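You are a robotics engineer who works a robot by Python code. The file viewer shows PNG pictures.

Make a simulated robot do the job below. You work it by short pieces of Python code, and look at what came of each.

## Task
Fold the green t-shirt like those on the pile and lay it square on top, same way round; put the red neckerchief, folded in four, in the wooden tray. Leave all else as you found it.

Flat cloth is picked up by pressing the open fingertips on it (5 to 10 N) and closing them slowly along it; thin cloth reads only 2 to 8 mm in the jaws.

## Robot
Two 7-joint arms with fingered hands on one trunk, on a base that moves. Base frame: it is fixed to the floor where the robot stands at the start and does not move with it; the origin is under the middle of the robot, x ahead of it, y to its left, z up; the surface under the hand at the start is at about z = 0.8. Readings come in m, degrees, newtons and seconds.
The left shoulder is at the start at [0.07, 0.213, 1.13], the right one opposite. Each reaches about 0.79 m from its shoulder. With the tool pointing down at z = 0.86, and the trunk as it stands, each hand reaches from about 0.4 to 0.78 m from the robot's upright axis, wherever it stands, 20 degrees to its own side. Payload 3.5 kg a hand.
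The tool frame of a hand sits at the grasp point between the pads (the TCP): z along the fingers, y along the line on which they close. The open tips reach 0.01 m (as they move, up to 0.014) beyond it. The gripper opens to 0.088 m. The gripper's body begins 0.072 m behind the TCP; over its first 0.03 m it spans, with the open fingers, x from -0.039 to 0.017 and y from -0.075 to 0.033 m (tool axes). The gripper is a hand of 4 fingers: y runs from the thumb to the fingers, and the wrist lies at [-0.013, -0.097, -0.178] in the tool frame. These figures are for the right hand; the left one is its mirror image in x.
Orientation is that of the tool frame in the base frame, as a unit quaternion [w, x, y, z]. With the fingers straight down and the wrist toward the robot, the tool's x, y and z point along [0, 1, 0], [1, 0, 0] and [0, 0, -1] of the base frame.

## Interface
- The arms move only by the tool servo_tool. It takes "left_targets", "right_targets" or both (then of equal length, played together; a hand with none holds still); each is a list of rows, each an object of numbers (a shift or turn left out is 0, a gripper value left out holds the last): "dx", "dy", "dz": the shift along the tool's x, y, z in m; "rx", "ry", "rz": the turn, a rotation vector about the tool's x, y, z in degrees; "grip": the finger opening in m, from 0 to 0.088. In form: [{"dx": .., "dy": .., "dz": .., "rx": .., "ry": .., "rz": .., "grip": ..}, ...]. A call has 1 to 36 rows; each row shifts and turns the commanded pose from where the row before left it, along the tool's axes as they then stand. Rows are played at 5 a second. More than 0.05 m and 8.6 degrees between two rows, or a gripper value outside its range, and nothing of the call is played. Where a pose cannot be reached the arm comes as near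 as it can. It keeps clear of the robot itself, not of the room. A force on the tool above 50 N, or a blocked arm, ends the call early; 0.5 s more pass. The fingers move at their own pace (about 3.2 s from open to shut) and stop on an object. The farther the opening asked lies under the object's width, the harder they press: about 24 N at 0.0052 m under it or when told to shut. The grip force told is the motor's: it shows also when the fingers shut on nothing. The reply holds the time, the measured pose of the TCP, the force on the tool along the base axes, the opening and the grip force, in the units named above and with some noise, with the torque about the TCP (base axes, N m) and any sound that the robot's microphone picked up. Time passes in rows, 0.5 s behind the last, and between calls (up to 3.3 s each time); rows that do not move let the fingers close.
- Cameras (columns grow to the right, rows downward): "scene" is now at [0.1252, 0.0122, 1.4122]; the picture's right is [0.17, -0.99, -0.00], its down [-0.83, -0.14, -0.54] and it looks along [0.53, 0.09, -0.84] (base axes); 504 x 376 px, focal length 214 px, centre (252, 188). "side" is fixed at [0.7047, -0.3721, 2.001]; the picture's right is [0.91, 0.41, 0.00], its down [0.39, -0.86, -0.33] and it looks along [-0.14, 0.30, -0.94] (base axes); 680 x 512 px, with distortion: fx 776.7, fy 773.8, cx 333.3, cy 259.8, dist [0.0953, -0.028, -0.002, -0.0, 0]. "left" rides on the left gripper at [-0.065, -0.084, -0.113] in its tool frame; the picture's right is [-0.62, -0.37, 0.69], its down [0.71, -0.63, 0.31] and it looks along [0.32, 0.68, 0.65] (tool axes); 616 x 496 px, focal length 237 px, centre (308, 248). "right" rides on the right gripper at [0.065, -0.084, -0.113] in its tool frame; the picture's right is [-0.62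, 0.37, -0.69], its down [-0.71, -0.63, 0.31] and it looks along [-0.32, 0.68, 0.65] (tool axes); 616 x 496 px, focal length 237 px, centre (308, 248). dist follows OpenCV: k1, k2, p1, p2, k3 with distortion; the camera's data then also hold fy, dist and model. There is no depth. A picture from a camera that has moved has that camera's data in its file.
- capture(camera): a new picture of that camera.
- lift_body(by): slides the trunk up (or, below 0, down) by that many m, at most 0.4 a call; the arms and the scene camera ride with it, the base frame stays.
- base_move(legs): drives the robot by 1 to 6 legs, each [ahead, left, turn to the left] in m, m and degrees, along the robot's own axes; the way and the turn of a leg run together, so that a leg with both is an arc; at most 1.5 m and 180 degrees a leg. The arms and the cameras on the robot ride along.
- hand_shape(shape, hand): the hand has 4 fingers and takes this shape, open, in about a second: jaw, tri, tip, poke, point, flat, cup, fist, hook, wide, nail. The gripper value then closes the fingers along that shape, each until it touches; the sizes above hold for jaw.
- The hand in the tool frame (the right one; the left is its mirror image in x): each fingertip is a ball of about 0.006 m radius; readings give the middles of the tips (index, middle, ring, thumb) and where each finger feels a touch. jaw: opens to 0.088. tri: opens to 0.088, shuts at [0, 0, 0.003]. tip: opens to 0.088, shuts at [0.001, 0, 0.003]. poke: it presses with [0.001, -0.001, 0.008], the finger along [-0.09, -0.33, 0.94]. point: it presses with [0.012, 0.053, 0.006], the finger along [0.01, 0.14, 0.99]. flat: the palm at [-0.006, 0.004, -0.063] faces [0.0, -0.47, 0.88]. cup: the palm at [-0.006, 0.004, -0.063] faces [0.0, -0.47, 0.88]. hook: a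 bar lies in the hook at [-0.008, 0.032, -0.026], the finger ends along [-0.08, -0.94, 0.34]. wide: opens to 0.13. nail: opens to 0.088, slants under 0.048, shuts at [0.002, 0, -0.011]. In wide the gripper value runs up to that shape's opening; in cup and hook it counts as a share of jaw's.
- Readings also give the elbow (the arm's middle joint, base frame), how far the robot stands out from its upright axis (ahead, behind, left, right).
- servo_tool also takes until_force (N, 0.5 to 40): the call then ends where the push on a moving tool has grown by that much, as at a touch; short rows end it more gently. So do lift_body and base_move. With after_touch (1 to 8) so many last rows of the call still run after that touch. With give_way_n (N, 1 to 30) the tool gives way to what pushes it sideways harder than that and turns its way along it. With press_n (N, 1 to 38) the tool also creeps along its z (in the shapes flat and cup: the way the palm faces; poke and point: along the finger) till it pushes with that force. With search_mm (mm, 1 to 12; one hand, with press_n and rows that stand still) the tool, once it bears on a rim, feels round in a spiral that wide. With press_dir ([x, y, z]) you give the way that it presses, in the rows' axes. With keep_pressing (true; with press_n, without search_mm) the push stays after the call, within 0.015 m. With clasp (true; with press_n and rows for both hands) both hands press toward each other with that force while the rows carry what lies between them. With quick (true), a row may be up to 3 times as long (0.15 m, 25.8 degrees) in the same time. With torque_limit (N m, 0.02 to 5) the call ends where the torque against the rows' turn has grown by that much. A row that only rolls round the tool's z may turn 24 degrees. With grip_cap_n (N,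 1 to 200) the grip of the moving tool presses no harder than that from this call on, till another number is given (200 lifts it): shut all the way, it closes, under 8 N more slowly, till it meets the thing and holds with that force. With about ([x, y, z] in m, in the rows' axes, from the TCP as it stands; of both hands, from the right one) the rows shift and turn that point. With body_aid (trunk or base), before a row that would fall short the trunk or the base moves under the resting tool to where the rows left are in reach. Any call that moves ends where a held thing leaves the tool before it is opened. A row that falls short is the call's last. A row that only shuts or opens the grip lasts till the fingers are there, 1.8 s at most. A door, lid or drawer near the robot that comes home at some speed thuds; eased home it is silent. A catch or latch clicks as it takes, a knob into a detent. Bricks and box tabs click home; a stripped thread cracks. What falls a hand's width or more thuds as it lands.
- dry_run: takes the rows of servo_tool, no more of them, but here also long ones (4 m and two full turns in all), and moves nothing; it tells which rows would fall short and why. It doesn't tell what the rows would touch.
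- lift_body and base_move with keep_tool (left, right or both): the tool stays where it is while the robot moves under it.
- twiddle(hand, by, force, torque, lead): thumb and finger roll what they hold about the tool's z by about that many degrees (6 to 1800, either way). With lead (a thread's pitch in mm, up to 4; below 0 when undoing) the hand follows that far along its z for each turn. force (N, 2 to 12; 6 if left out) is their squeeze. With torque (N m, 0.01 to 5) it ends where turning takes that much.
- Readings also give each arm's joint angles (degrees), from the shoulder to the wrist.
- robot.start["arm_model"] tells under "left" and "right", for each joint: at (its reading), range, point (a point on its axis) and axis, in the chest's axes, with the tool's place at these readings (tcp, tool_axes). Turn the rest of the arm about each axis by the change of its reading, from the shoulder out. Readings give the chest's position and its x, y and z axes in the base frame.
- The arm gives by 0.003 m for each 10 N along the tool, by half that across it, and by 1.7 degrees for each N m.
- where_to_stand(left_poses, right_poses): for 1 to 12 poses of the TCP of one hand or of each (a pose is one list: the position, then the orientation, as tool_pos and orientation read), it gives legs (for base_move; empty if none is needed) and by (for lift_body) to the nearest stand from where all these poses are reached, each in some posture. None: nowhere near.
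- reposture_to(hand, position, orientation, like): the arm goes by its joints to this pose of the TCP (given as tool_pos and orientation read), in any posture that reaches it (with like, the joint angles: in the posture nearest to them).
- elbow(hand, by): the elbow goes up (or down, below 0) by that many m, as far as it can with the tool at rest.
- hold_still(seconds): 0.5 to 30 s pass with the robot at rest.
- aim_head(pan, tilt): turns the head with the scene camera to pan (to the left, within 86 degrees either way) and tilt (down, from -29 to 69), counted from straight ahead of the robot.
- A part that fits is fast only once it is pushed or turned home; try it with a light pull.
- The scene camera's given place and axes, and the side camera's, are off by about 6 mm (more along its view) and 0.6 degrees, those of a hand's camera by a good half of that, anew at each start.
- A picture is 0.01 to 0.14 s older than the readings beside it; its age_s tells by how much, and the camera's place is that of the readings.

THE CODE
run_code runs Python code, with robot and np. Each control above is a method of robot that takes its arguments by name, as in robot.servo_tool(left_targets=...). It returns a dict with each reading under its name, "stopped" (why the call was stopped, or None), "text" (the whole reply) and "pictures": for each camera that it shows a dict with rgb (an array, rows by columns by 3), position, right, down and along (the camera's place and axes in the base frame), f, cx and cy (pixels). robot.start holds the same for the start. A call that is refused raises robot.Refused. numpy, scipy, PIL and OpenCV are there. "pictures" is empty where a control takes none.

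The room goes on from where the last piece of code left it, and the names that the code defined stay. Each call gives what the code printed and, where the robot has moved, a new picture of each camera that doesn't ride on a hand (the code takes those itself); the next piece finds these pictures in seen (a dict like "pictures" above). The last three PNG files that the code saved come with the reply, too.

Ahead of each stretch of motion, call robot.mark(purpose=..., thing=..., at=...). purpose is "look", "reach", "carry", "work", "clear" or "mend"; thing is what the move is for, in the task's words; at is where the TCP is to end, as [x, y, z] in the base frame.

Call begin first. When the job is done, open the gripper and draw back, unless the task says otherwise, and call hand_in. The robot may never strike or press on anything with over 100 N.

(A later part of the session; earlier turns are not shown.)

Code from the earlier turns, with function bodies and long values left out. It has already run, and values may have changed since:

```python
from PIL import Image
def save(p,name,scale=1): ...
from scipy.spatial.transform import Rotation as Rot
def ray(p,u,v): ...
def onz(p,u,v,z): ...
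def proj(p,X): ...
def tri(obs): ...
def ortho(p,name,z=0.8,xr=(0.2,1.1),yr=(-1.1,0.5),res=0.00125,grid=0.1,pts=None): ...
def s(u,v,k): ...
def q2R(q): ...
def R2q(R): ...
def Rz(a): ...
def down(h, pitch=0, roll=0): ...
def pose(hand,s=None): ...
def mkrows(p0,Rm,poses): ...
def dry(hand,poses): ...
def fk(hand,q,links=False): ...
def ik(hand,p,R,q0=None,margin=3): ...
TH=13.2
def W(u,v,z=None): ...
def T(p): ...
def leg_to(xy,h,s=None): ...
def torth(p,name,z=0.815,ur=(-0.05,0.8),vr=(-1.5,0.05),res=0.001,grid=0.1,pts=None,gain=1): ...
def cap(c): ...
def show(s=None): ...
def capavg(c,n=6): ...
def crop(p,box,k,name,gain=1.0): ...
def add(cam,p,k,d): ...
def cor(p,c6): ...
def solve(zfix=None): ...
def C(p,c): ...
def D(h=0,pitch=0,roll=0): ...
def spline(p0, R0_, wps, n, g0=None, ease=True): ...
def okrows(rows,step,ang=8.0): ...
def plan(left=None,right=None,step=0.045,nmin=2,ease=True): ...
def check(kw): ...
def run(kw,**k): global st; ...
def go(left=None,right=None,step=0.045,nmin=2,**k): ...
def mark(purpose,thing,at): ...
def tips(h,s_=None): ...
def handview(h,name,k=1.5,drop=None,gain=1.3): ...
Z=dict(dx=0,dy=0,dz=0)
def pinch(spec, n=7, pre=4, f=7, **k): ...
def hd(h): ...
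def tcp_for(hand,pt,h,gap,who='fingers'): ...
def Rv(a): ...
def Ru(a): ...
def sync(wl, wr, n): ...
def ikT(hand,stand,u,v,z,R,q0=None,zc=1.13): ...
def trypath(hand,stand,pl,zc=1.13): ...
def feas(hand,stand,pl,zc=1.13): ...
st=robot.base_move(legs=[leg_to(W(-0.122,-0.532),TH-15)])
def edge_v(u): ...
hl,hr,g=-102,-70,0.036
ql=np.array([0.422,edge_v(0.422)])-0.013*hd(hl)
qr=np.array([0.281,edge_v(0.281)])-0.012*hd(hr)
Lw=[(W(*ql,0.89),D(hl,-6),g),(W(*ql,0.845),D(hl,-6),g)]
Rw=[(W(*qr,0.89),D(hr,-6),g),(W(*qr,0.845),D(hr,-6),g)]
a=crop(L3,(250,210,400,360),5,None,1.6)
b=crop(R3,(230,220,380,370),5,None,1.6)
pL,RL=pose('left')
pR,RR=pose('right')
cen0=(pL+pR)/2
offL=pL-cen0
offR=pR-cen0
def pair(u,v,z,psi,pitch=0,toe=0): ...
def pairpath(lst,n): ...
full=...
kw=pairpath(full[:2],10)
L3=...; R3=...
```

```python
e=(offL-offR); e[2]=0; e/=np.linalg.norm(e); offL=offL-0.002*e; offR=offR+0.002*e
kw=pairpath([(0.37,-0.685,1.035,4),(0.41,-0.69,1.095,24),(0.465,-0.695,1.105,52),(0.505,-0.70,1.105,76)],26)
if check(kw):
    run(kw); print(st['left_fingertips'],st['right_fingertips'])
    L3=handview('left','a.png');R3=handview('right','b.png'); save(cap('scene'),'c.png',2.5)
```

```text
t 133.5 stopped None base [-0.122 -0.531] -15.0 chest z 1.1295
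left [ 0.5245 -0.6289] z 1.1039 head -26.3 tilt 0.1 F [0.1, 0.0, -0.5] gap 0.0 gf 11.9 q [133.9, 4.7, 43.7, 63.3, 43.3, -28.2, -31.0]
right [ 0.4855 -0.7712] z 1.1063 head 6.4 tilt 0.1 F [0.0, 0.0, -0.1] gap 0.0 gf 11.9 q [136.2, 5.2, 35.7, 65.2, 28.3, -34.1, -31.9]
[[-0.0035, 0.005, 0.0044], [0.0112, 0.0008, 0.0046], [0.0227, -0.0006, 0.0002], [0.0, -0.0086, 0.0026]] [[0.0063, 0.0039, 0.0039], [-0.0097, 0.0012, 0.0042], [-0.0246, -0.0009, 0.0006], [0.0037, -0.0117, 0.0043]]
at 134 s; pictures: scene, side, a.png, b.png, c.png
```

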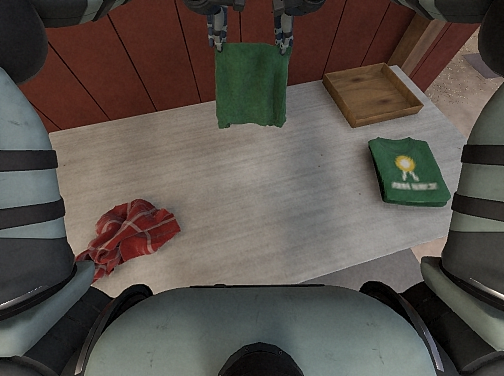

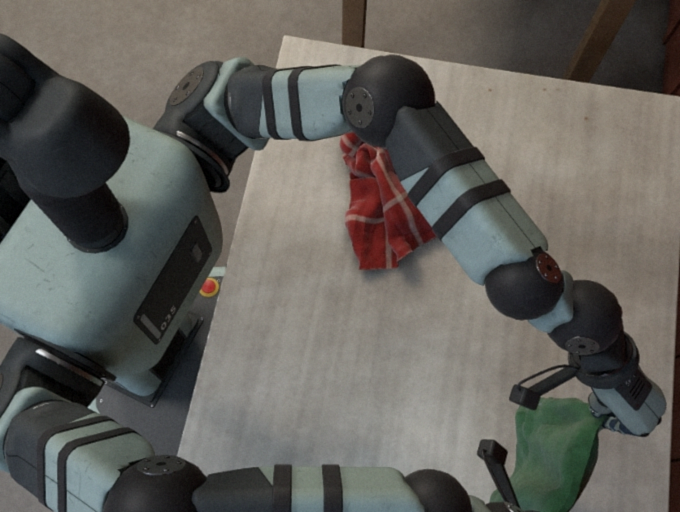

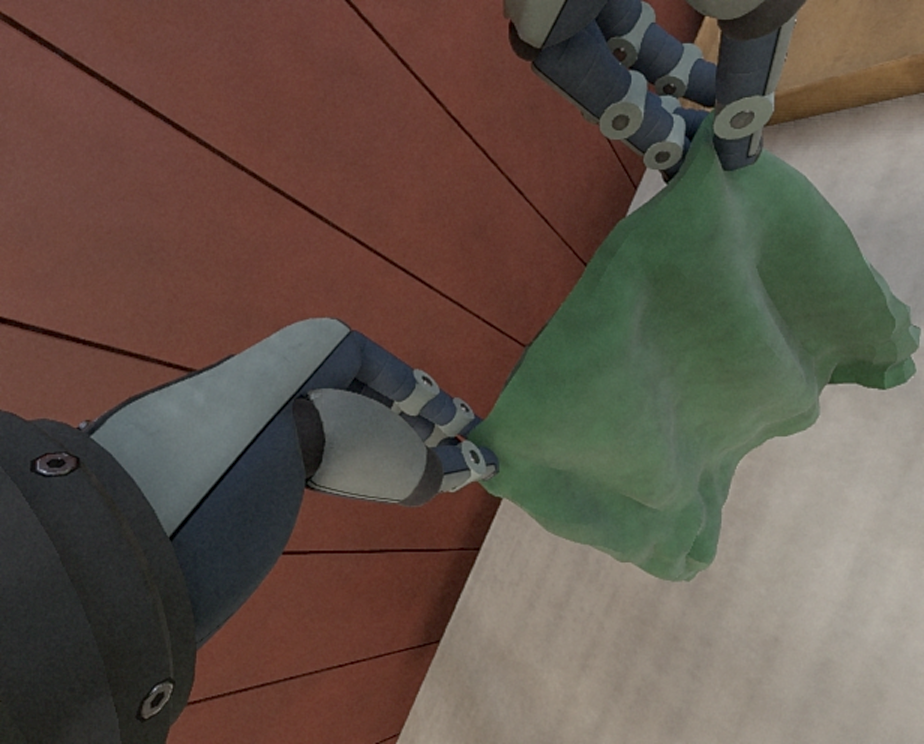

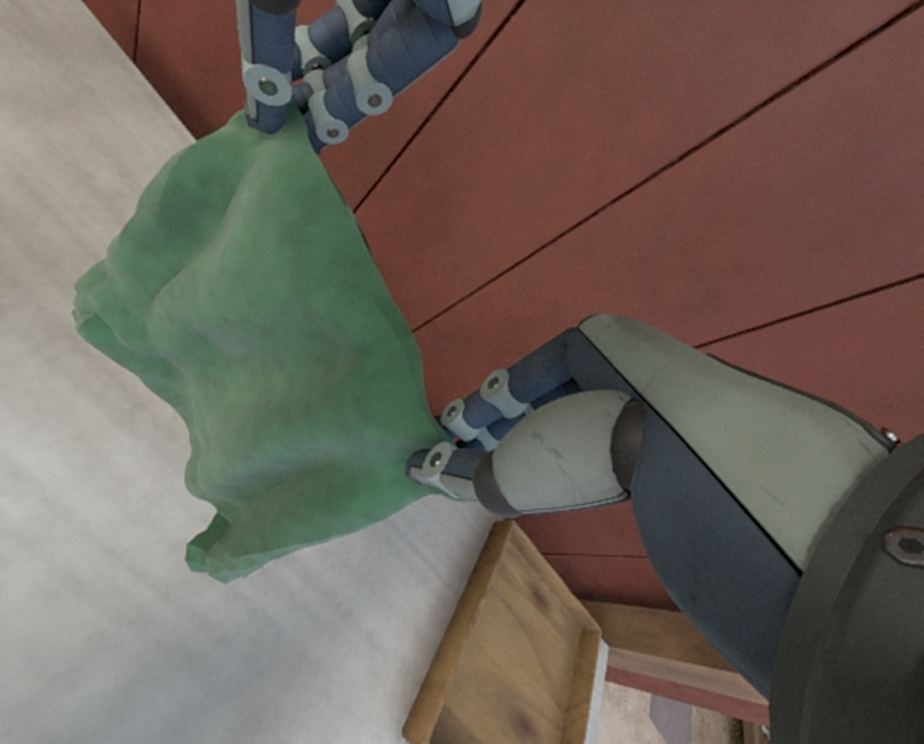

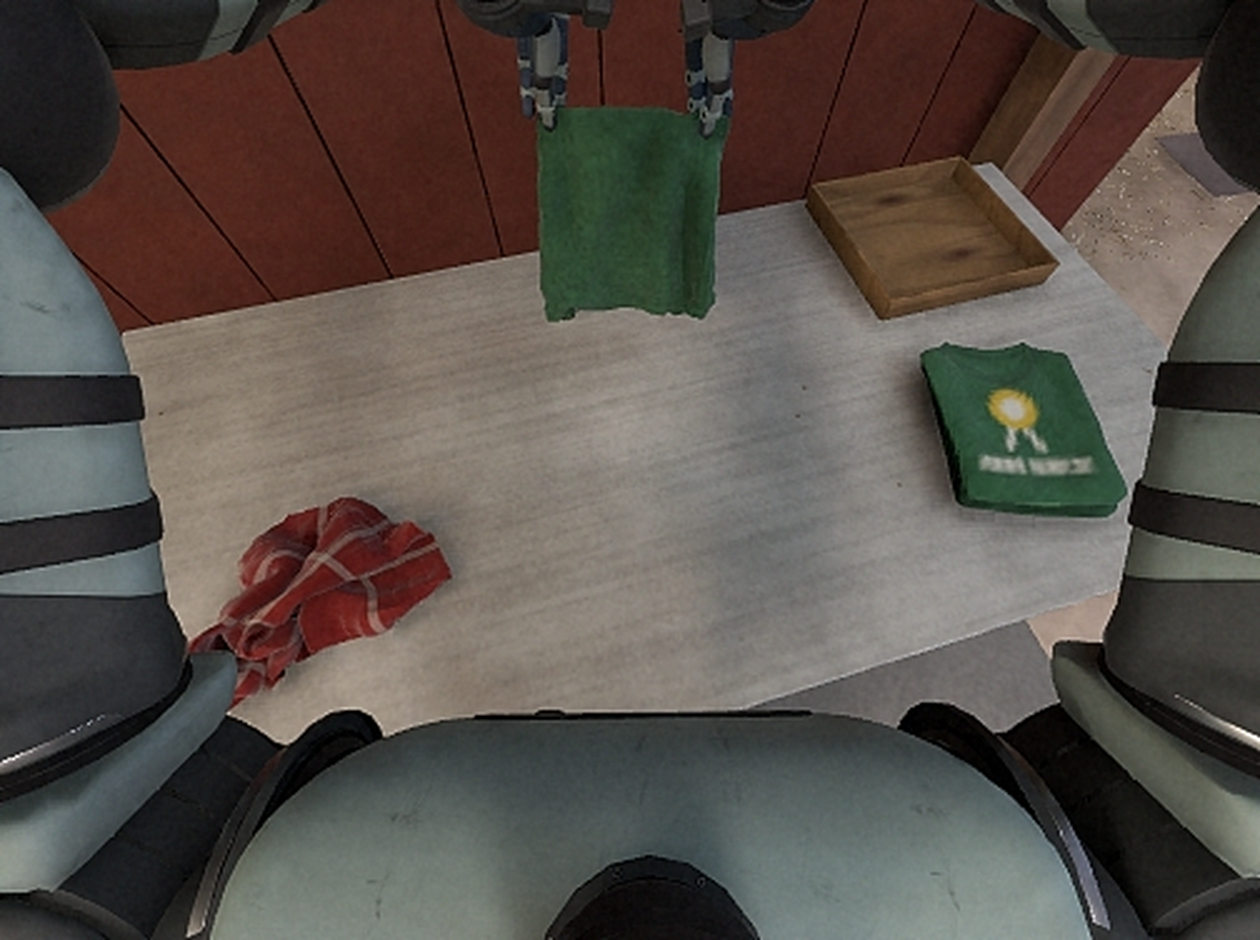

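```python
mark('carry','green t-shirt',W(0.125,-1.10,0.87))
st=robot.base_move(legs=[leg_to(W(-0.305,-0.985),TH-15)]); show()
print(st['left_fingertips'],st['right_fingertips'])
S7=C(capavg('scene',5),'scene'); save(S7,'a.png',3)
torth(S7,'b.png',z=0.835,ur=(0.03,0.43),vr=(-1.33,-0.93),res=0.0005,grid=0.05,gain=1.4)
L3=handview('left','c.png')
```

```text
t 137.9 stopped None base [-0.312 -0.985] -15.9 chest z 1.1294
left [ 0.3353 -1.0925] z 1.1038 head -27.2 tilt 0.2 F [0.2, -0.1, -0.6] gap 0.0 gf 12.0 q [133.9, 4.7, 43.7, 63.3, 43.3, -28.2, -31.0]
right [ 0.2945 -1.2344] z 1.106 head 5.6 tilt 0.1 F [0.2, 0.3, -0.5] gap 0.0 gf 11.9 q [136.2, 5.2, 35.7, 65.2, 28.3, -34.0, -31.8]
[[-0.0035, 0.005, 0.0044], [0.0112, 0.0008, 0.0046], [0.0227, -0.0006, 0.0002], [0.0, -0.0086, 0.0026]] [[0.0063, 0.0039, 0.0039], [-0.0097, 0.0012, 0.0042], [-0.0246, -0.0009, 0.0006], [0.0037, -0.0117, 0.0043]]
at 140 s; pictures: scene, side, a.png, b.png, c.png
```

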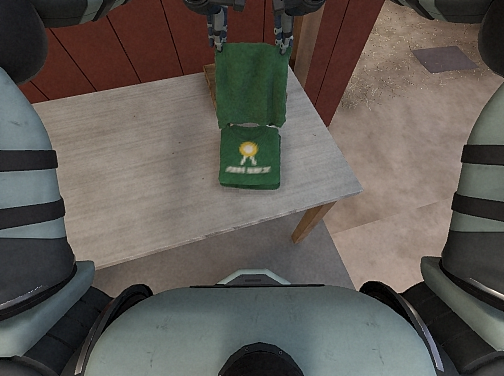

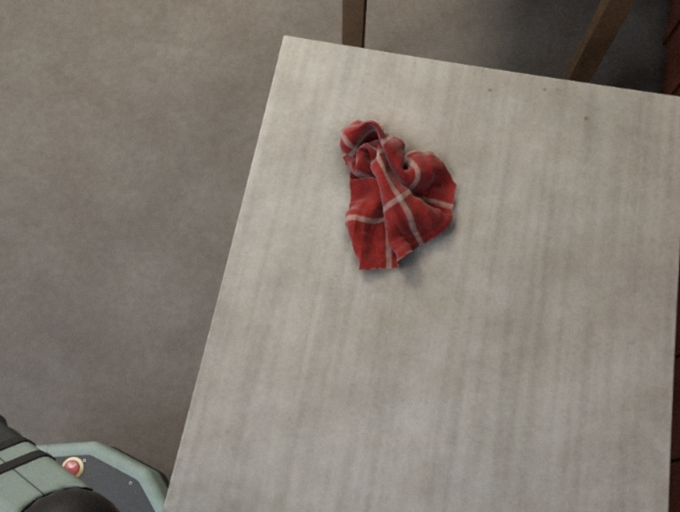

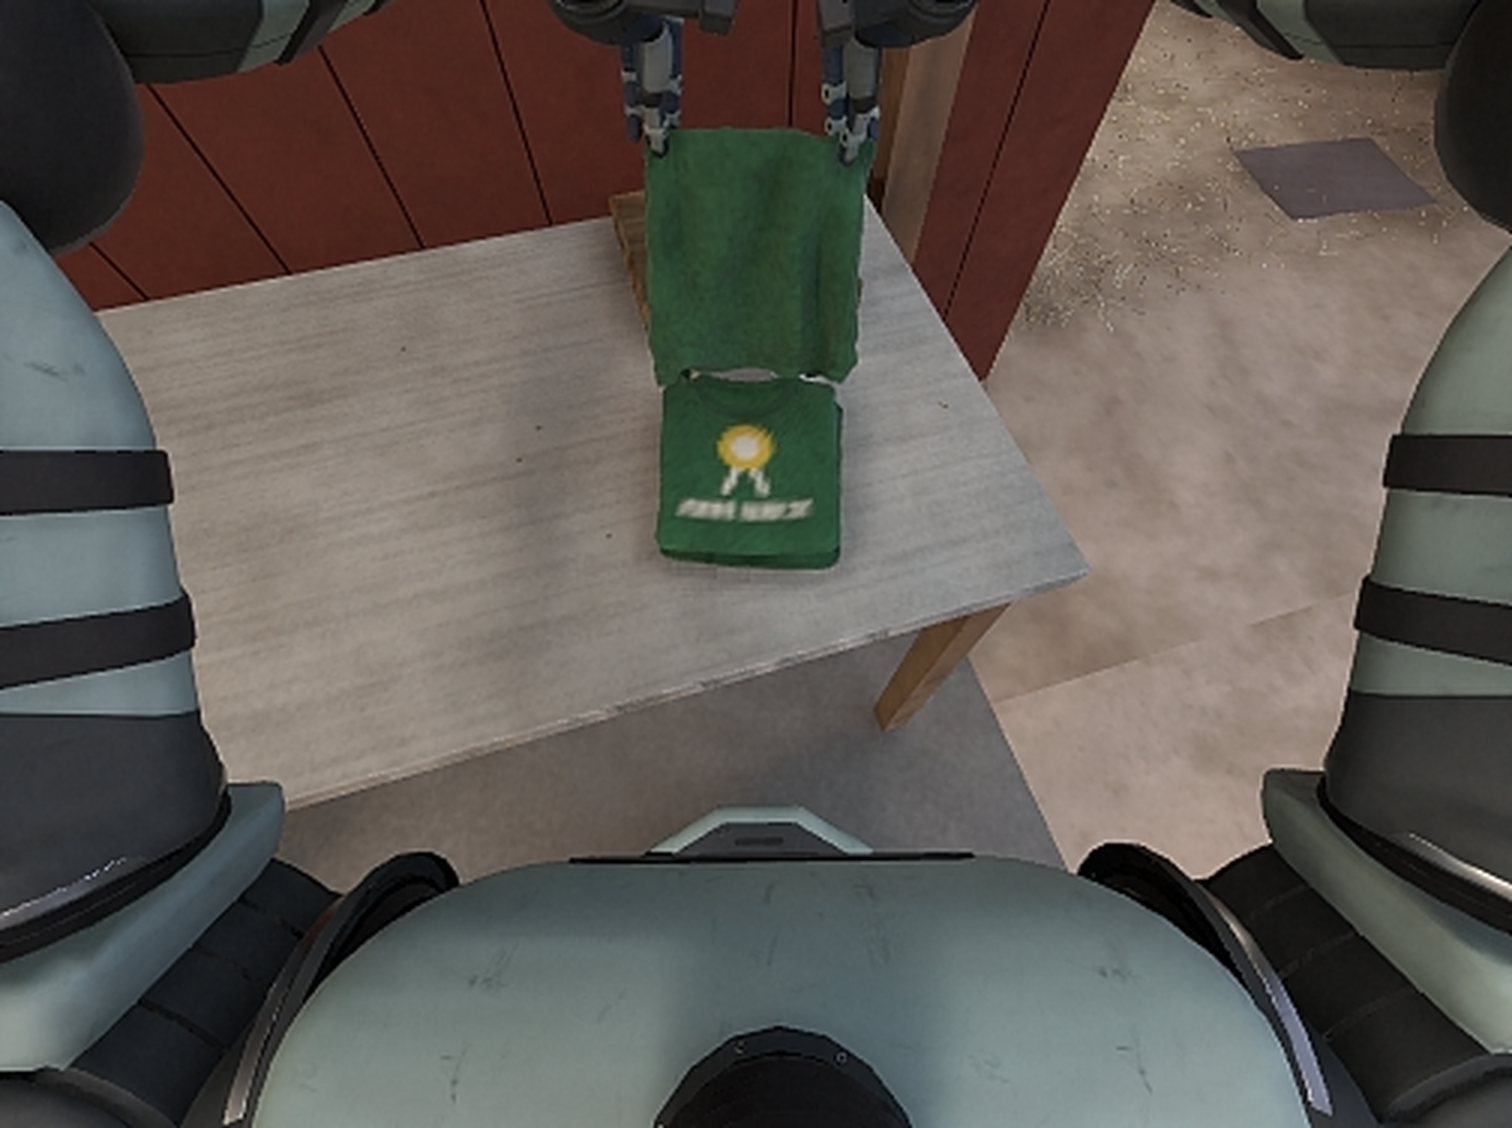

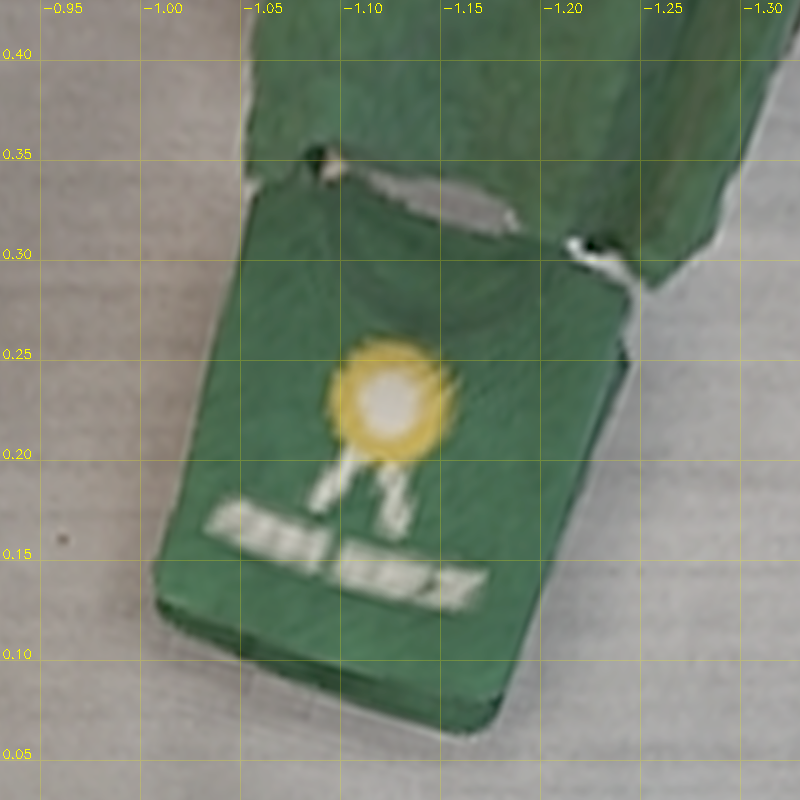

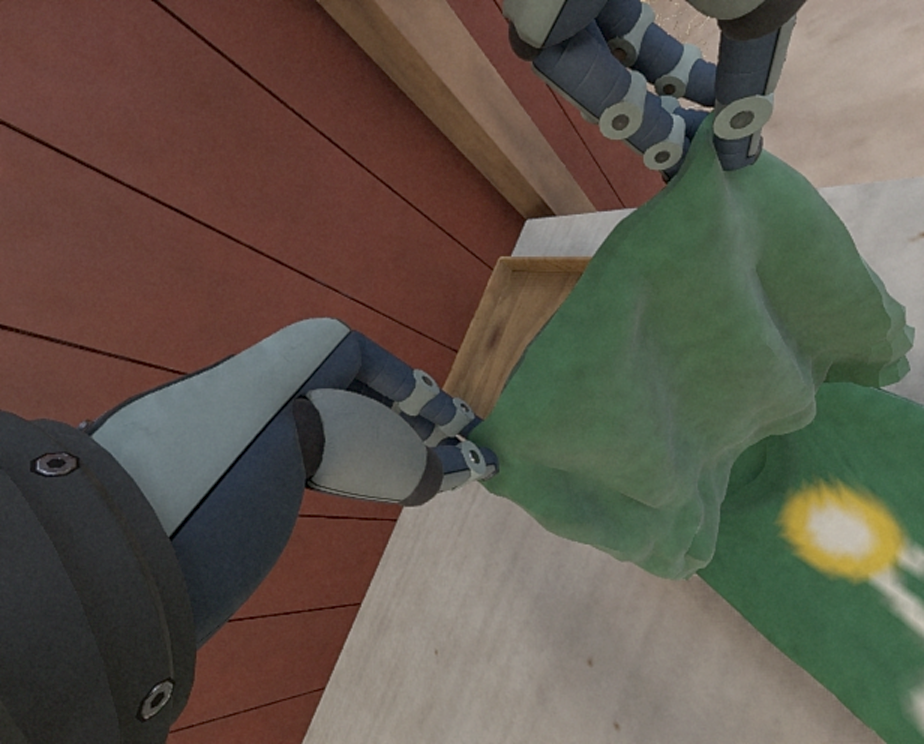

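```python
R3=C(cap('right'),'right')
Fc=np.array([0.109,-1.094]); av=hd(-15.9); lv=hd(74.1)
def AL(p): d=T(p)-Fc; return np.round([d@av,d@lv,p[2]],4)
for n,o in {'L':[(S7,*s(662,386,3)),(L3,*s(685,580,1.5)),(R3,*s(80,322,1.5))],'R':[(S7,*s(840,383,3)),(L3,*s(903,386,1.5)),(R3,*s(222,582,1.5))]}.items():
    X,e=tri(o); print(n,AL(X),e)
print(AL(pose('left')[0]),AL(pose('right')[0]))
save(R3,'a.png',1.5)
```

```text
L [0.1611 0.0905 0.8881] [0.0019, 0.0067, 0.0056]
R [ 0.1539 -0.0994  0.8978] [0.0036, 0.0153, 0.0181]
[0.2172 0.0634 1.1038] [ 0.2169 -0.0842  1.106 ]
at 142 s; pictures: a.png
```

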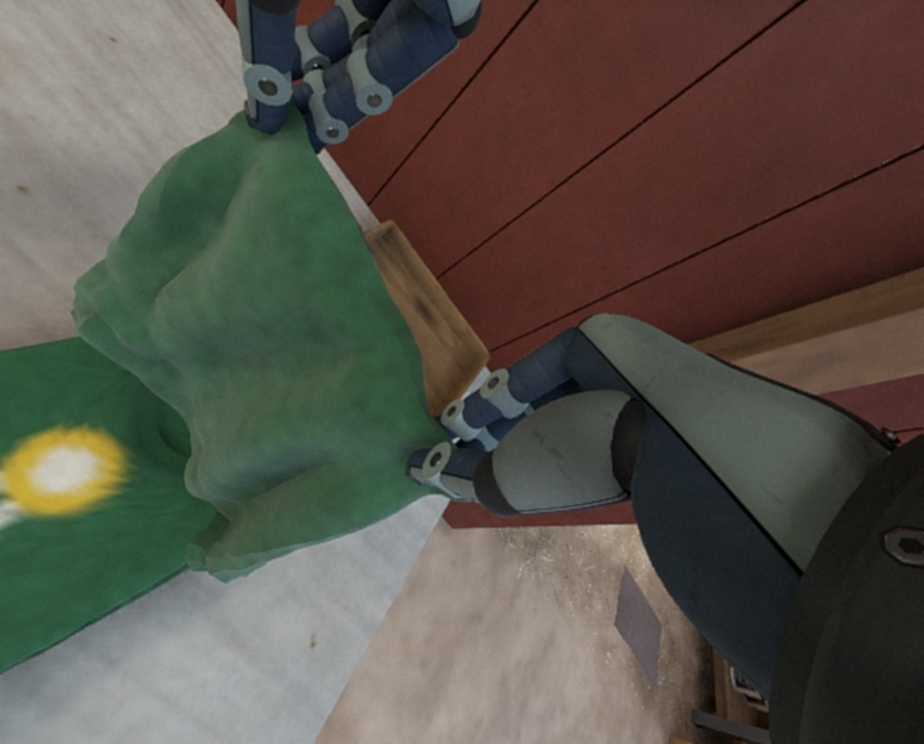

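```python
def PA(a,l,z,pitch): q=Fc+a*av+l*lv; return (q[0],q[1],z,75.1,pitch)
p1=[PA(0.262,0.001,1.085,10),PA(0.266,0.001,1.046,12),PA(0.235,0.001,1.036,13),PA(0.18,0.001,1.024,15),PA(0.125,0.001,0.992,19)]
p2=[PA(0.075,0.001,0.945,24),PA(0.035,0.001,0.895,28),PA(0.012,0.001,0.862,30)]
print(pair(*p1[0])[0][1][:,2],np.r_[Rz(TH)[:2,:2]@av,0])
ok=check(pairpath(p1+p2,34))
kw=pairpath(p1,20)
if ok and check(kw):
    run(kw); print(st['left_fingertips'],st['right_fingertips'])
    L3=handview('left','a.png');R3=handview('right','b.png'); crop(cap('scene'),(170,40,330,210),6,'c.png',1.3)
```

```text
[ 0.17345162 -0.0082598  -0.98480775] [ 0.99888987 -0.04710645  0.        ]
left hand would fall short: row 31, 32, 33, 34 (row 31: the arm would meet the robot's body; short by 0.006 m and 0.0 degrees; another posture of the arm reaches the last pose; with body_aid the robot looks for a place from which the rows are in reach)
left fingertips at the last pose, as now bent (base frame): [[0.657, -0.612, 0.859], [0.656, -0.597, 0.858], [0.655, -0.585, 0.862], [0.645, -0.605, 0.853]]
right fingertips at the last pose, as now bent (base frame): [[0.648, -0.748, 0.861], [0.65, -0.763, 0.863], [0.65, -0.778, 0.867], [0.635, -0.755, 0.854]]
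at 142 s; pictures: scene, side
```

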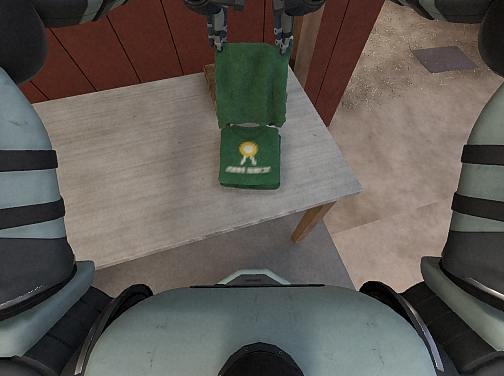

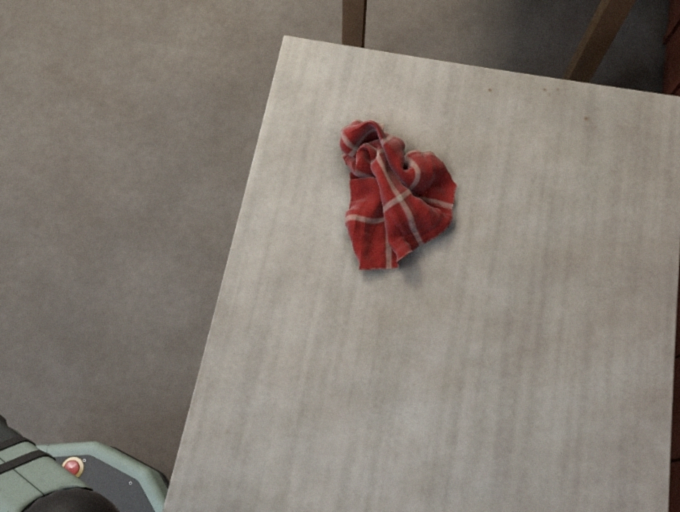

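```python
for pe in (24,20,16,12):
    p1=[PA(0.262,0.001,1.085,10),PA(0.266,0.001,1.046,12),PA(0.235,0.001,1.036,12),PA(0.18,0.001,1.024,12),PA(0.125,0.001,0.992,12+(pe-12)*0.3)]
    p2=[PA(0.075,0.001,0.945,12+(pe-12)*0.6),PA(0.035,0.001,0.895,pe),PA(0.012,0.001,0.862,pe)]
    ok=check(pairpath(p1+p2+[PA(-0.01,0.001,0.865,pe)],34)); print(pe,ok)
    if ok: break
kw=pairpath(p1,20)
if ok and check(kw):
    run(kw); print(st['left_fingertips'],st['right_fingertips'])
    L3=handview('left','a.png');R3=handview('right','b.png'); crop(cap('scene'),(170,40,330,210),6,'c.png',1.3)
```

```text
left hand would fall short: row 33, 34 (row 33: the arm would meet the robot's body; short by 0.008 m and 0.0 degrees; another posture of the arm reaches the last pose; with body_aid the robot looks for a place from which the rows are in reach)
left fingertips at the last pose, as now bent (base frame): [[0.634, -0.611, 0.861], [0.634, -0.597, 0.861], [0.633, -0.584, 0.864], [0.622, -0.604, 0.857]]
right fingertips at the last pose, as now bent (base frame): [[0.626, -0.747, 0.864], [0.628, -0.762, 0.865], [0.629, -0.777, 0.869], [0.612, -0.754, 0.858]]
24 False
20 True
t 145.9 stopped None base [-0.312 -0.985] -15.9 chest z 1.129
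left [ 0.2498 -1.0553] z 0.9905 head -27.2 tilt 14.6 F [0.2, 0.3, -0.4] gap 0.0 gf 11.9 q [136.4, 18.3, 43.3, 114.3, 38.7, 21.9, -12.6]
right [ 0.2091 -1.1982] z 0.9936 head 5.5 tilt 14.5 F [0.3, 0.6, 0.4] gap 0.0 gf 11.8 q [140.2, 13.1, 36.8, 112.9, 26.1, 17.6, -19.8]
[[-0.0035, 0.005, 0.0044], [0.0112, 0.0008, 0.0046], [0.0227, -0.0006, 0.0002], [0.0, -0.0086, 0.0026]] [[0.0063, 0.0039, 0.0039], [-0.0097, 0.0012, 0.0042], [-0.0246, -0.0009, 0.0006], [0.0037, -0.0117, 0.0043]]
at 148 s; pictures: scene, side, a.png, b.png, c.png
```

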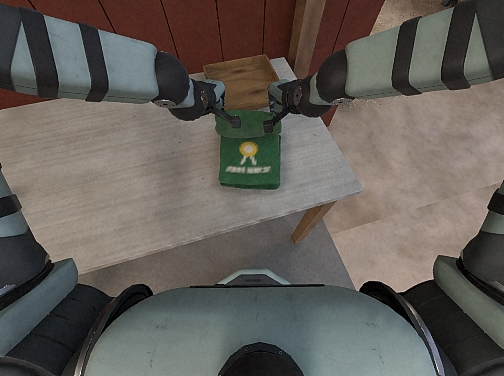

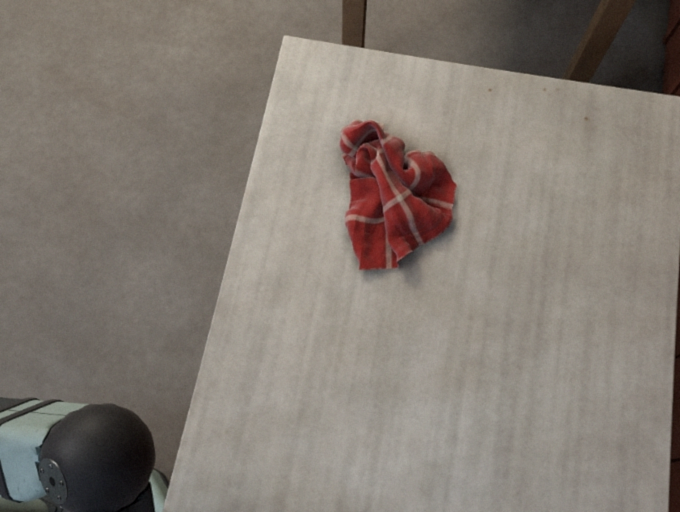

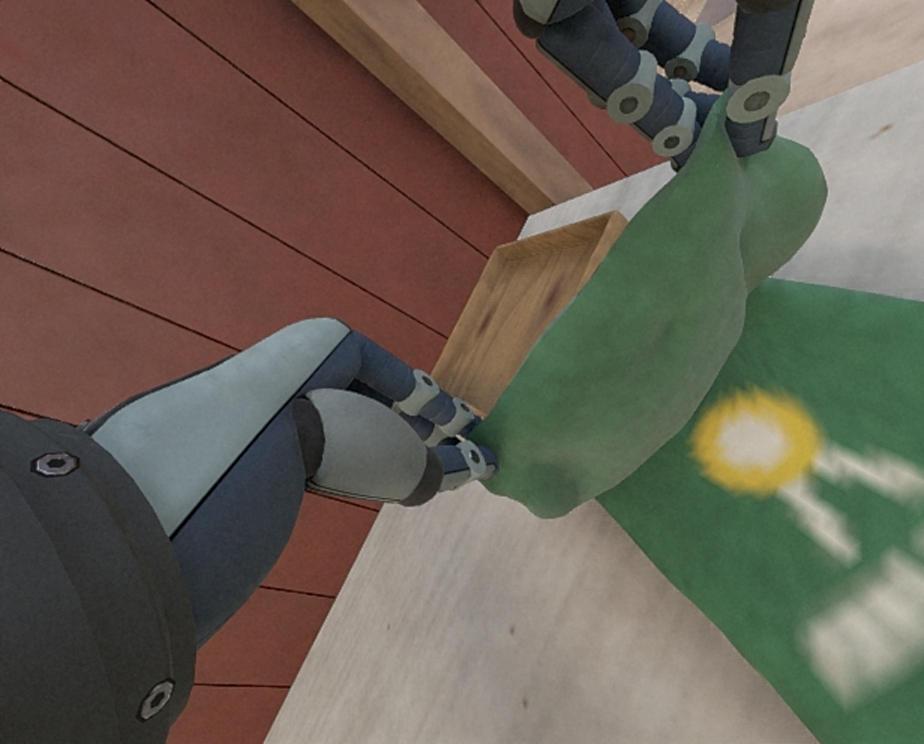

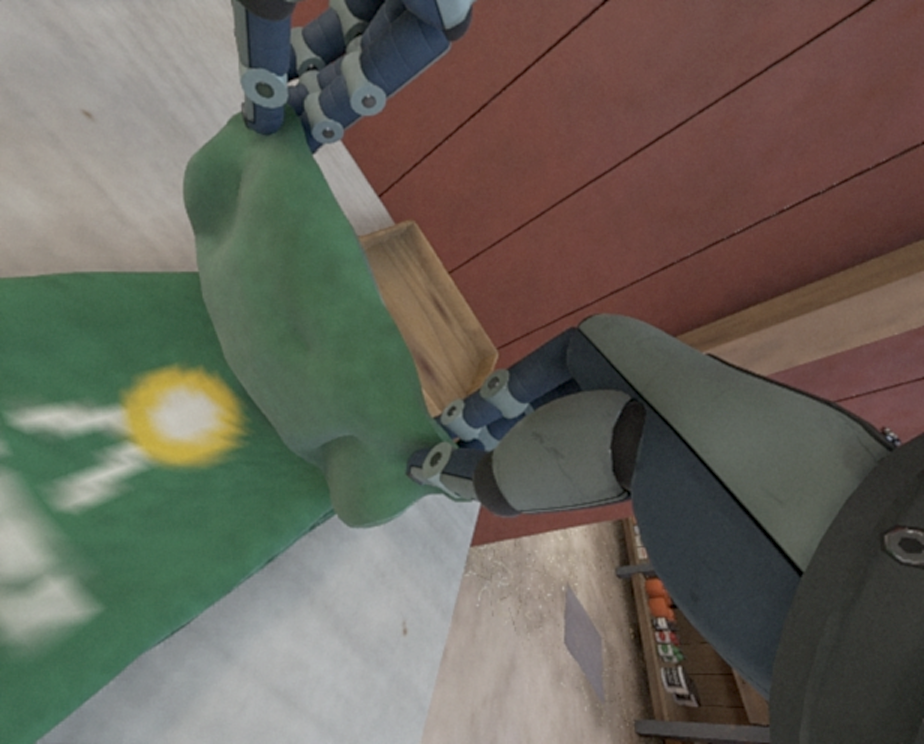

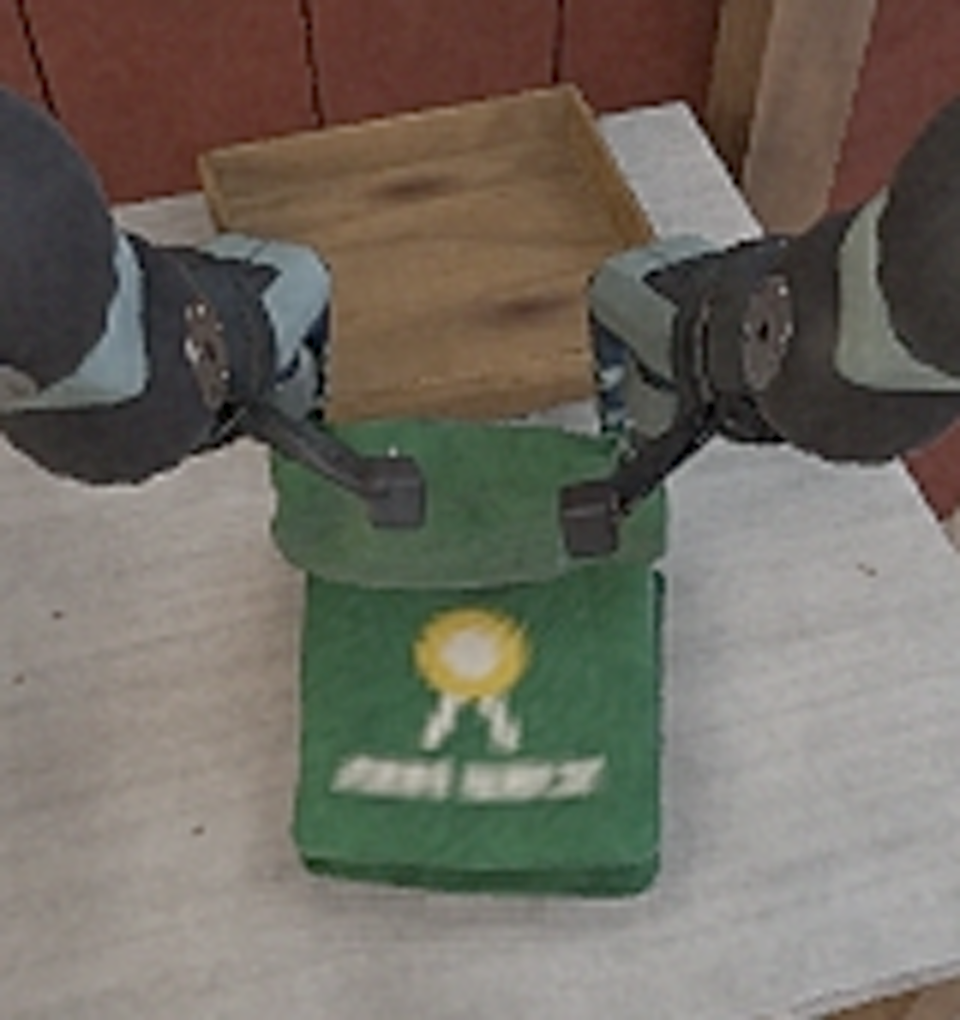

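```python
p2=[PA(0.078,-0.001,0.945,17),PA(0.038,-0.002,0.895,20),PA(0.016,-0.002,0.864,20)]
kw=pairpath(p2,12)
if check(kw):
    run(kw); print(st['left_fingertips'],st['right_fingertips'])
    L3=handview('left','a.png');R3=handview('right','b.png'); S8=C(capavg('scene',3),'scene')
    torth(S8,'c.png',z=0.86,ur=(0.03,0.43),vr=(-1.33,-0.93),res=0.0005,grid=0.05,gain=1.4,pts=[(0.335,-1.057),(0.283,-1.245),(0.135,-1.007),(0.083,-1.18),(0.346,-1.103),(0.318,-1.204)])
```

```text
t 154.3 stopped None base [-0.312 -0.985] -15.9 chest z 1.13
left [ 0.1444 -1.0297] z 0.8627 head -27.4 tilt 19.7 F [0.2, -0.1, 0.1] gap 0.0 gf 11.9 q [118.4, -2.8, 38.4, 133.1, 65.1, 58.4, 35.8]
right [ 0.1038 -1.1719] z 0.8658 head 6.5 tilt 19.6 F [1.1, 0.4, 1.2] gap 0.0 gf 11.8 q [123.7, 0.9, 33.4, 133.3, 37.7, 59.4, 3.5]
[[-0.0035, 0.005, 0.0044], [0.0112, 0.0008, 0.0046], [0.0227, -0.0006, 0.0002], [0.0, -0.0086, 0.0026]] [[0.0063, 0.0039, 0.0039], [-0.0085, 0.0018, 0.0042], [-0.0246, -0.0009, 0.0006], [0.0037, -0.0117, 0.0043]]
at 156 s; pictures: scene, side, a.png, b.png, c.png
```

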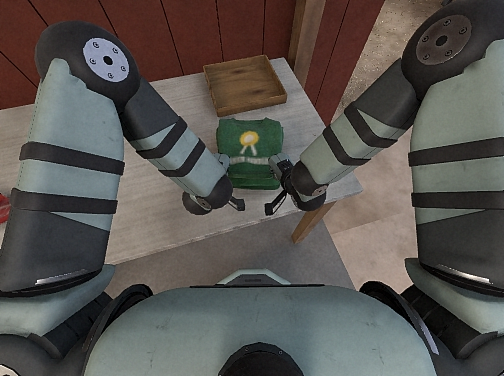

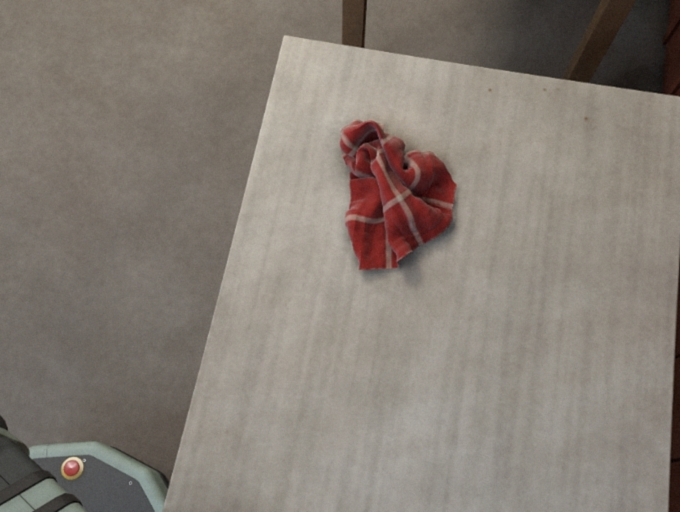

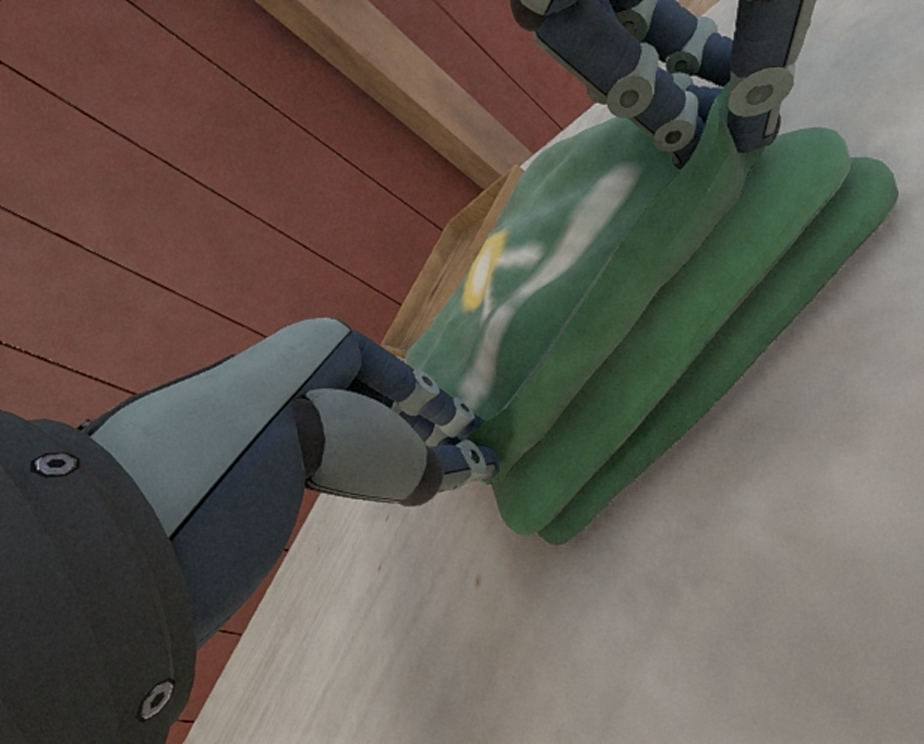

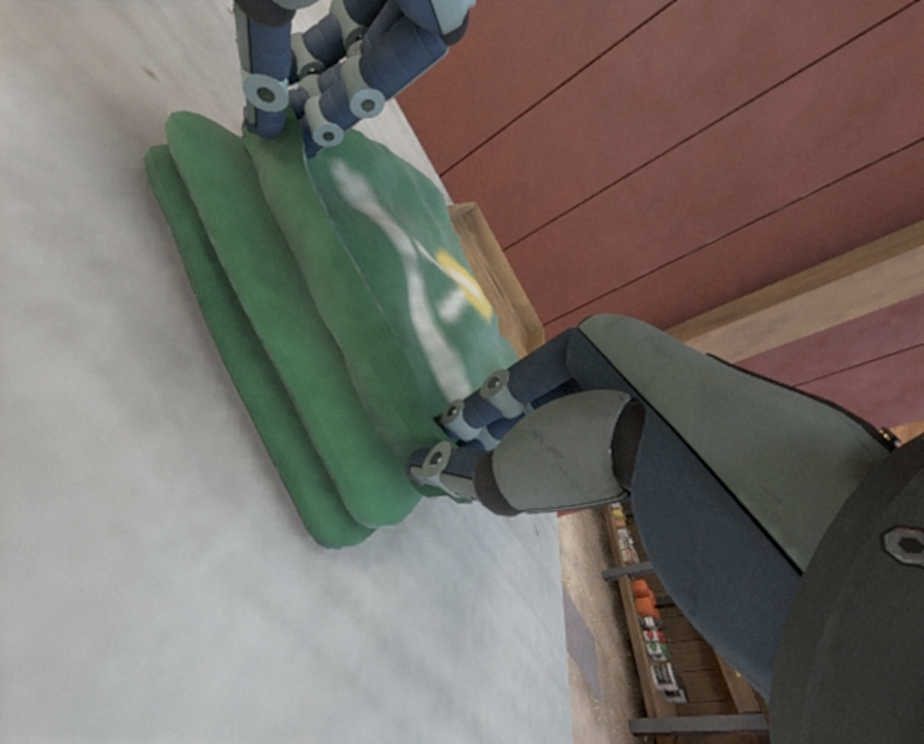

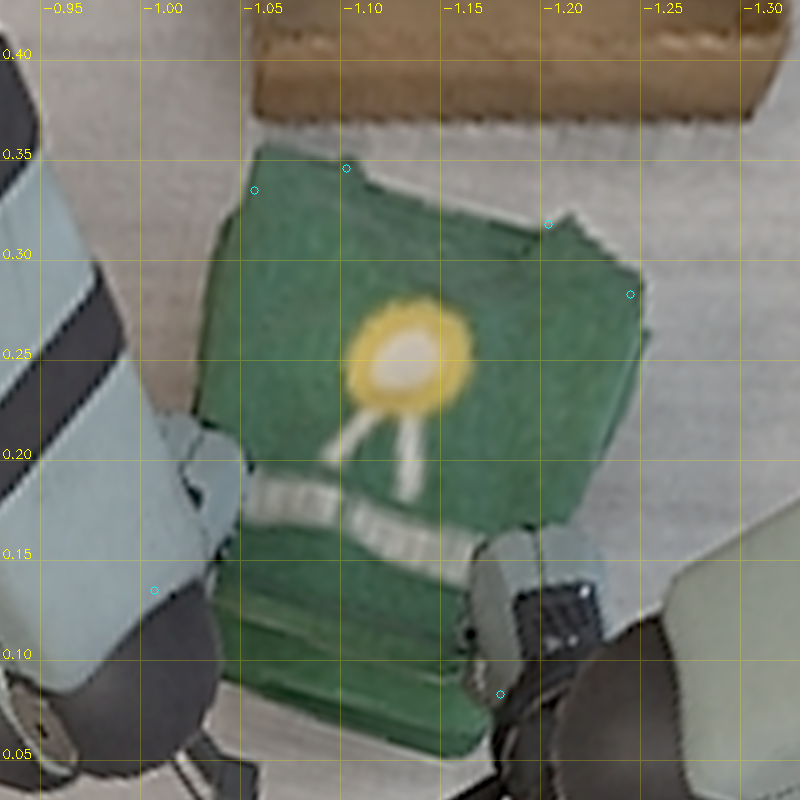

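```python
for n,o in {'pile near-left':[(L3,*s(520,533,1.5)),(R3,*s(177,112,1.5))],'pile near-right':[(L3,*s(835,135,1.5)),(R3,*s(378,526,1.5))],
 'medal':[(L3,*s(485,270,1.5)),(R3,*s(463,284,1.5)),(S8,249,138.5)],'text mid':[(L3,*s(512,305,1.5)),(R3,*s(412,255,1.5)),(S8,249,159.5)]}.items():
    X,e=tri(o); print(n,AL(X),e)
print('pile medal',AL(W(0.229,-1.125,0.835)))
crop(S8,(200,100,300,200),9,'a.png',1.4)
```

```text
pile near-left [0.0016 0.0931 0.8298] [0.0009, 0.0009]
pile near-right [-3.000e-04 -9.230e-02  8.283e-01] [0.0024, 0.0024]
medal [1.380e-01 2.000e-04 8.676e-01] [0.0008, 0.0009, 0.0009]
text mid [0.0519 0.0075 0.8736] [0.0055, 0.0029, 0.0082]
pile medal [0.1239 0.0031 0.835 ]
at 156 s; pictures: a.png
```

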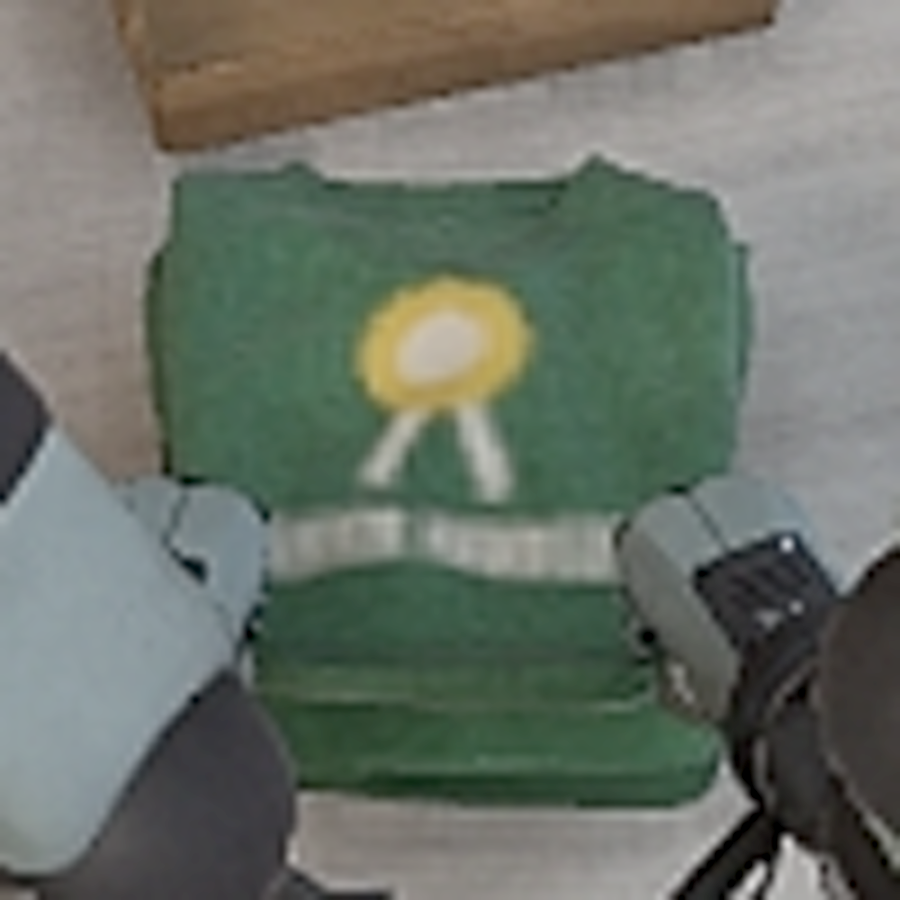

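```python
kw=pairpath([PA(0.004,-0.001,0.861,20)],4)
if check(kw): run(kw)
ps=[pair(*x) for x in [PA(-0.002,-0.001,0.861,18),PA(-0.011,-0.001,0.861,15),PA(-0.016,-0.001,0.88,10),PA(-0.005,-0.001,0.93,0)]]
gs=[0.018,0.03,0.034,0.04]
Lw=[(p[0][0],p[0][1],g) for p,g in zip(ps,gs)]+[(W(0.19,-0.89,0.99),D(-15),0.045)]
Rw=[(p[1][0],p[1][1],g) for p,g in zip(ps,gs)]+[(W(0.075,-1.31,0.99),D(-15),0.045)]
kw=sync(Lw[:4],Rw[:4],12)
for h in ('left','right'): kw[h+'_targets']=[dict(Z,grip=0.012)]+kw[h+'_targets']
for h,w in (('left',Lw),('right',Rw)):
    kw[h+'_targets']+=mkrows(w[3][0],w[3][1],spline(w[3][0],w[3][1],[w[4]],6,ease=False))
if check(kw):
    mark('clear','green t-shirt',Lw[-1][0]); run(kw)
    L3=handview('left','a.png'); S8=C(capavg('scene',5),'scene'); R3=C(cap('right'),'right')
    crop(S8,(200,100,300,200),9,'b.png',1.4)
    torth(S8,'c.png',z=0.857,ur=(0.03,0.43),vr=(-1.33,-0.93),res=0.0005,grid=0.05,gain=1.4,pts=[(0.335,-1.057),(0.283,-1.245),(0.135,-1.007),(0.083,-1.18),(0.346,-1.103),(0.318,-1.204)])
```

```text
t 161.8 stopped None base [-0.312 -0.985] -15.9 chest z 1.13
left [ 0.1336 -1.0248] z 0.8599 head -27.3 tilt 20.1 F [0.2, 0.1, 0.1] gap 0.0 gf 11.8 q [117.5, -9.0, 36.7, 135.0, 72.5, 59.1, 49.0]
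right [ 0.0923 -1.167 ] z 0.8621 head 6.3 tilt 20.0 F [1.2, 0.9, 0.7] gap 0.0 gf 11.8 q [121.8, -3.7, 35.7, 134.9, 50.1, 61.3, 17.9]
t 167.2 stopped None base [-0.312 -0.985] -15.9 chest z 1.1296
left [ 0.1893 -0.8904] z 0.9894 head -15.3 tilt 0.3 F [0.1, -0.1, -0.3] gap 0.044 gf 0.1 q [151.1, 45.5, 37.5, 132.1, 53.1, 9.4, -13.8]
right [ 0.0739 -1.308 ] z 0.9905 head -14.9 tilt 0.4 F [0.3, 0.1, 0.3] gap 0.0448 gf 0.1 q [154.3, 35.4, 31.2, 131.9, 43.5, 8.2, -9.7]
at 167 s; pictures: scene, side, a.png, b.png, c.png
```

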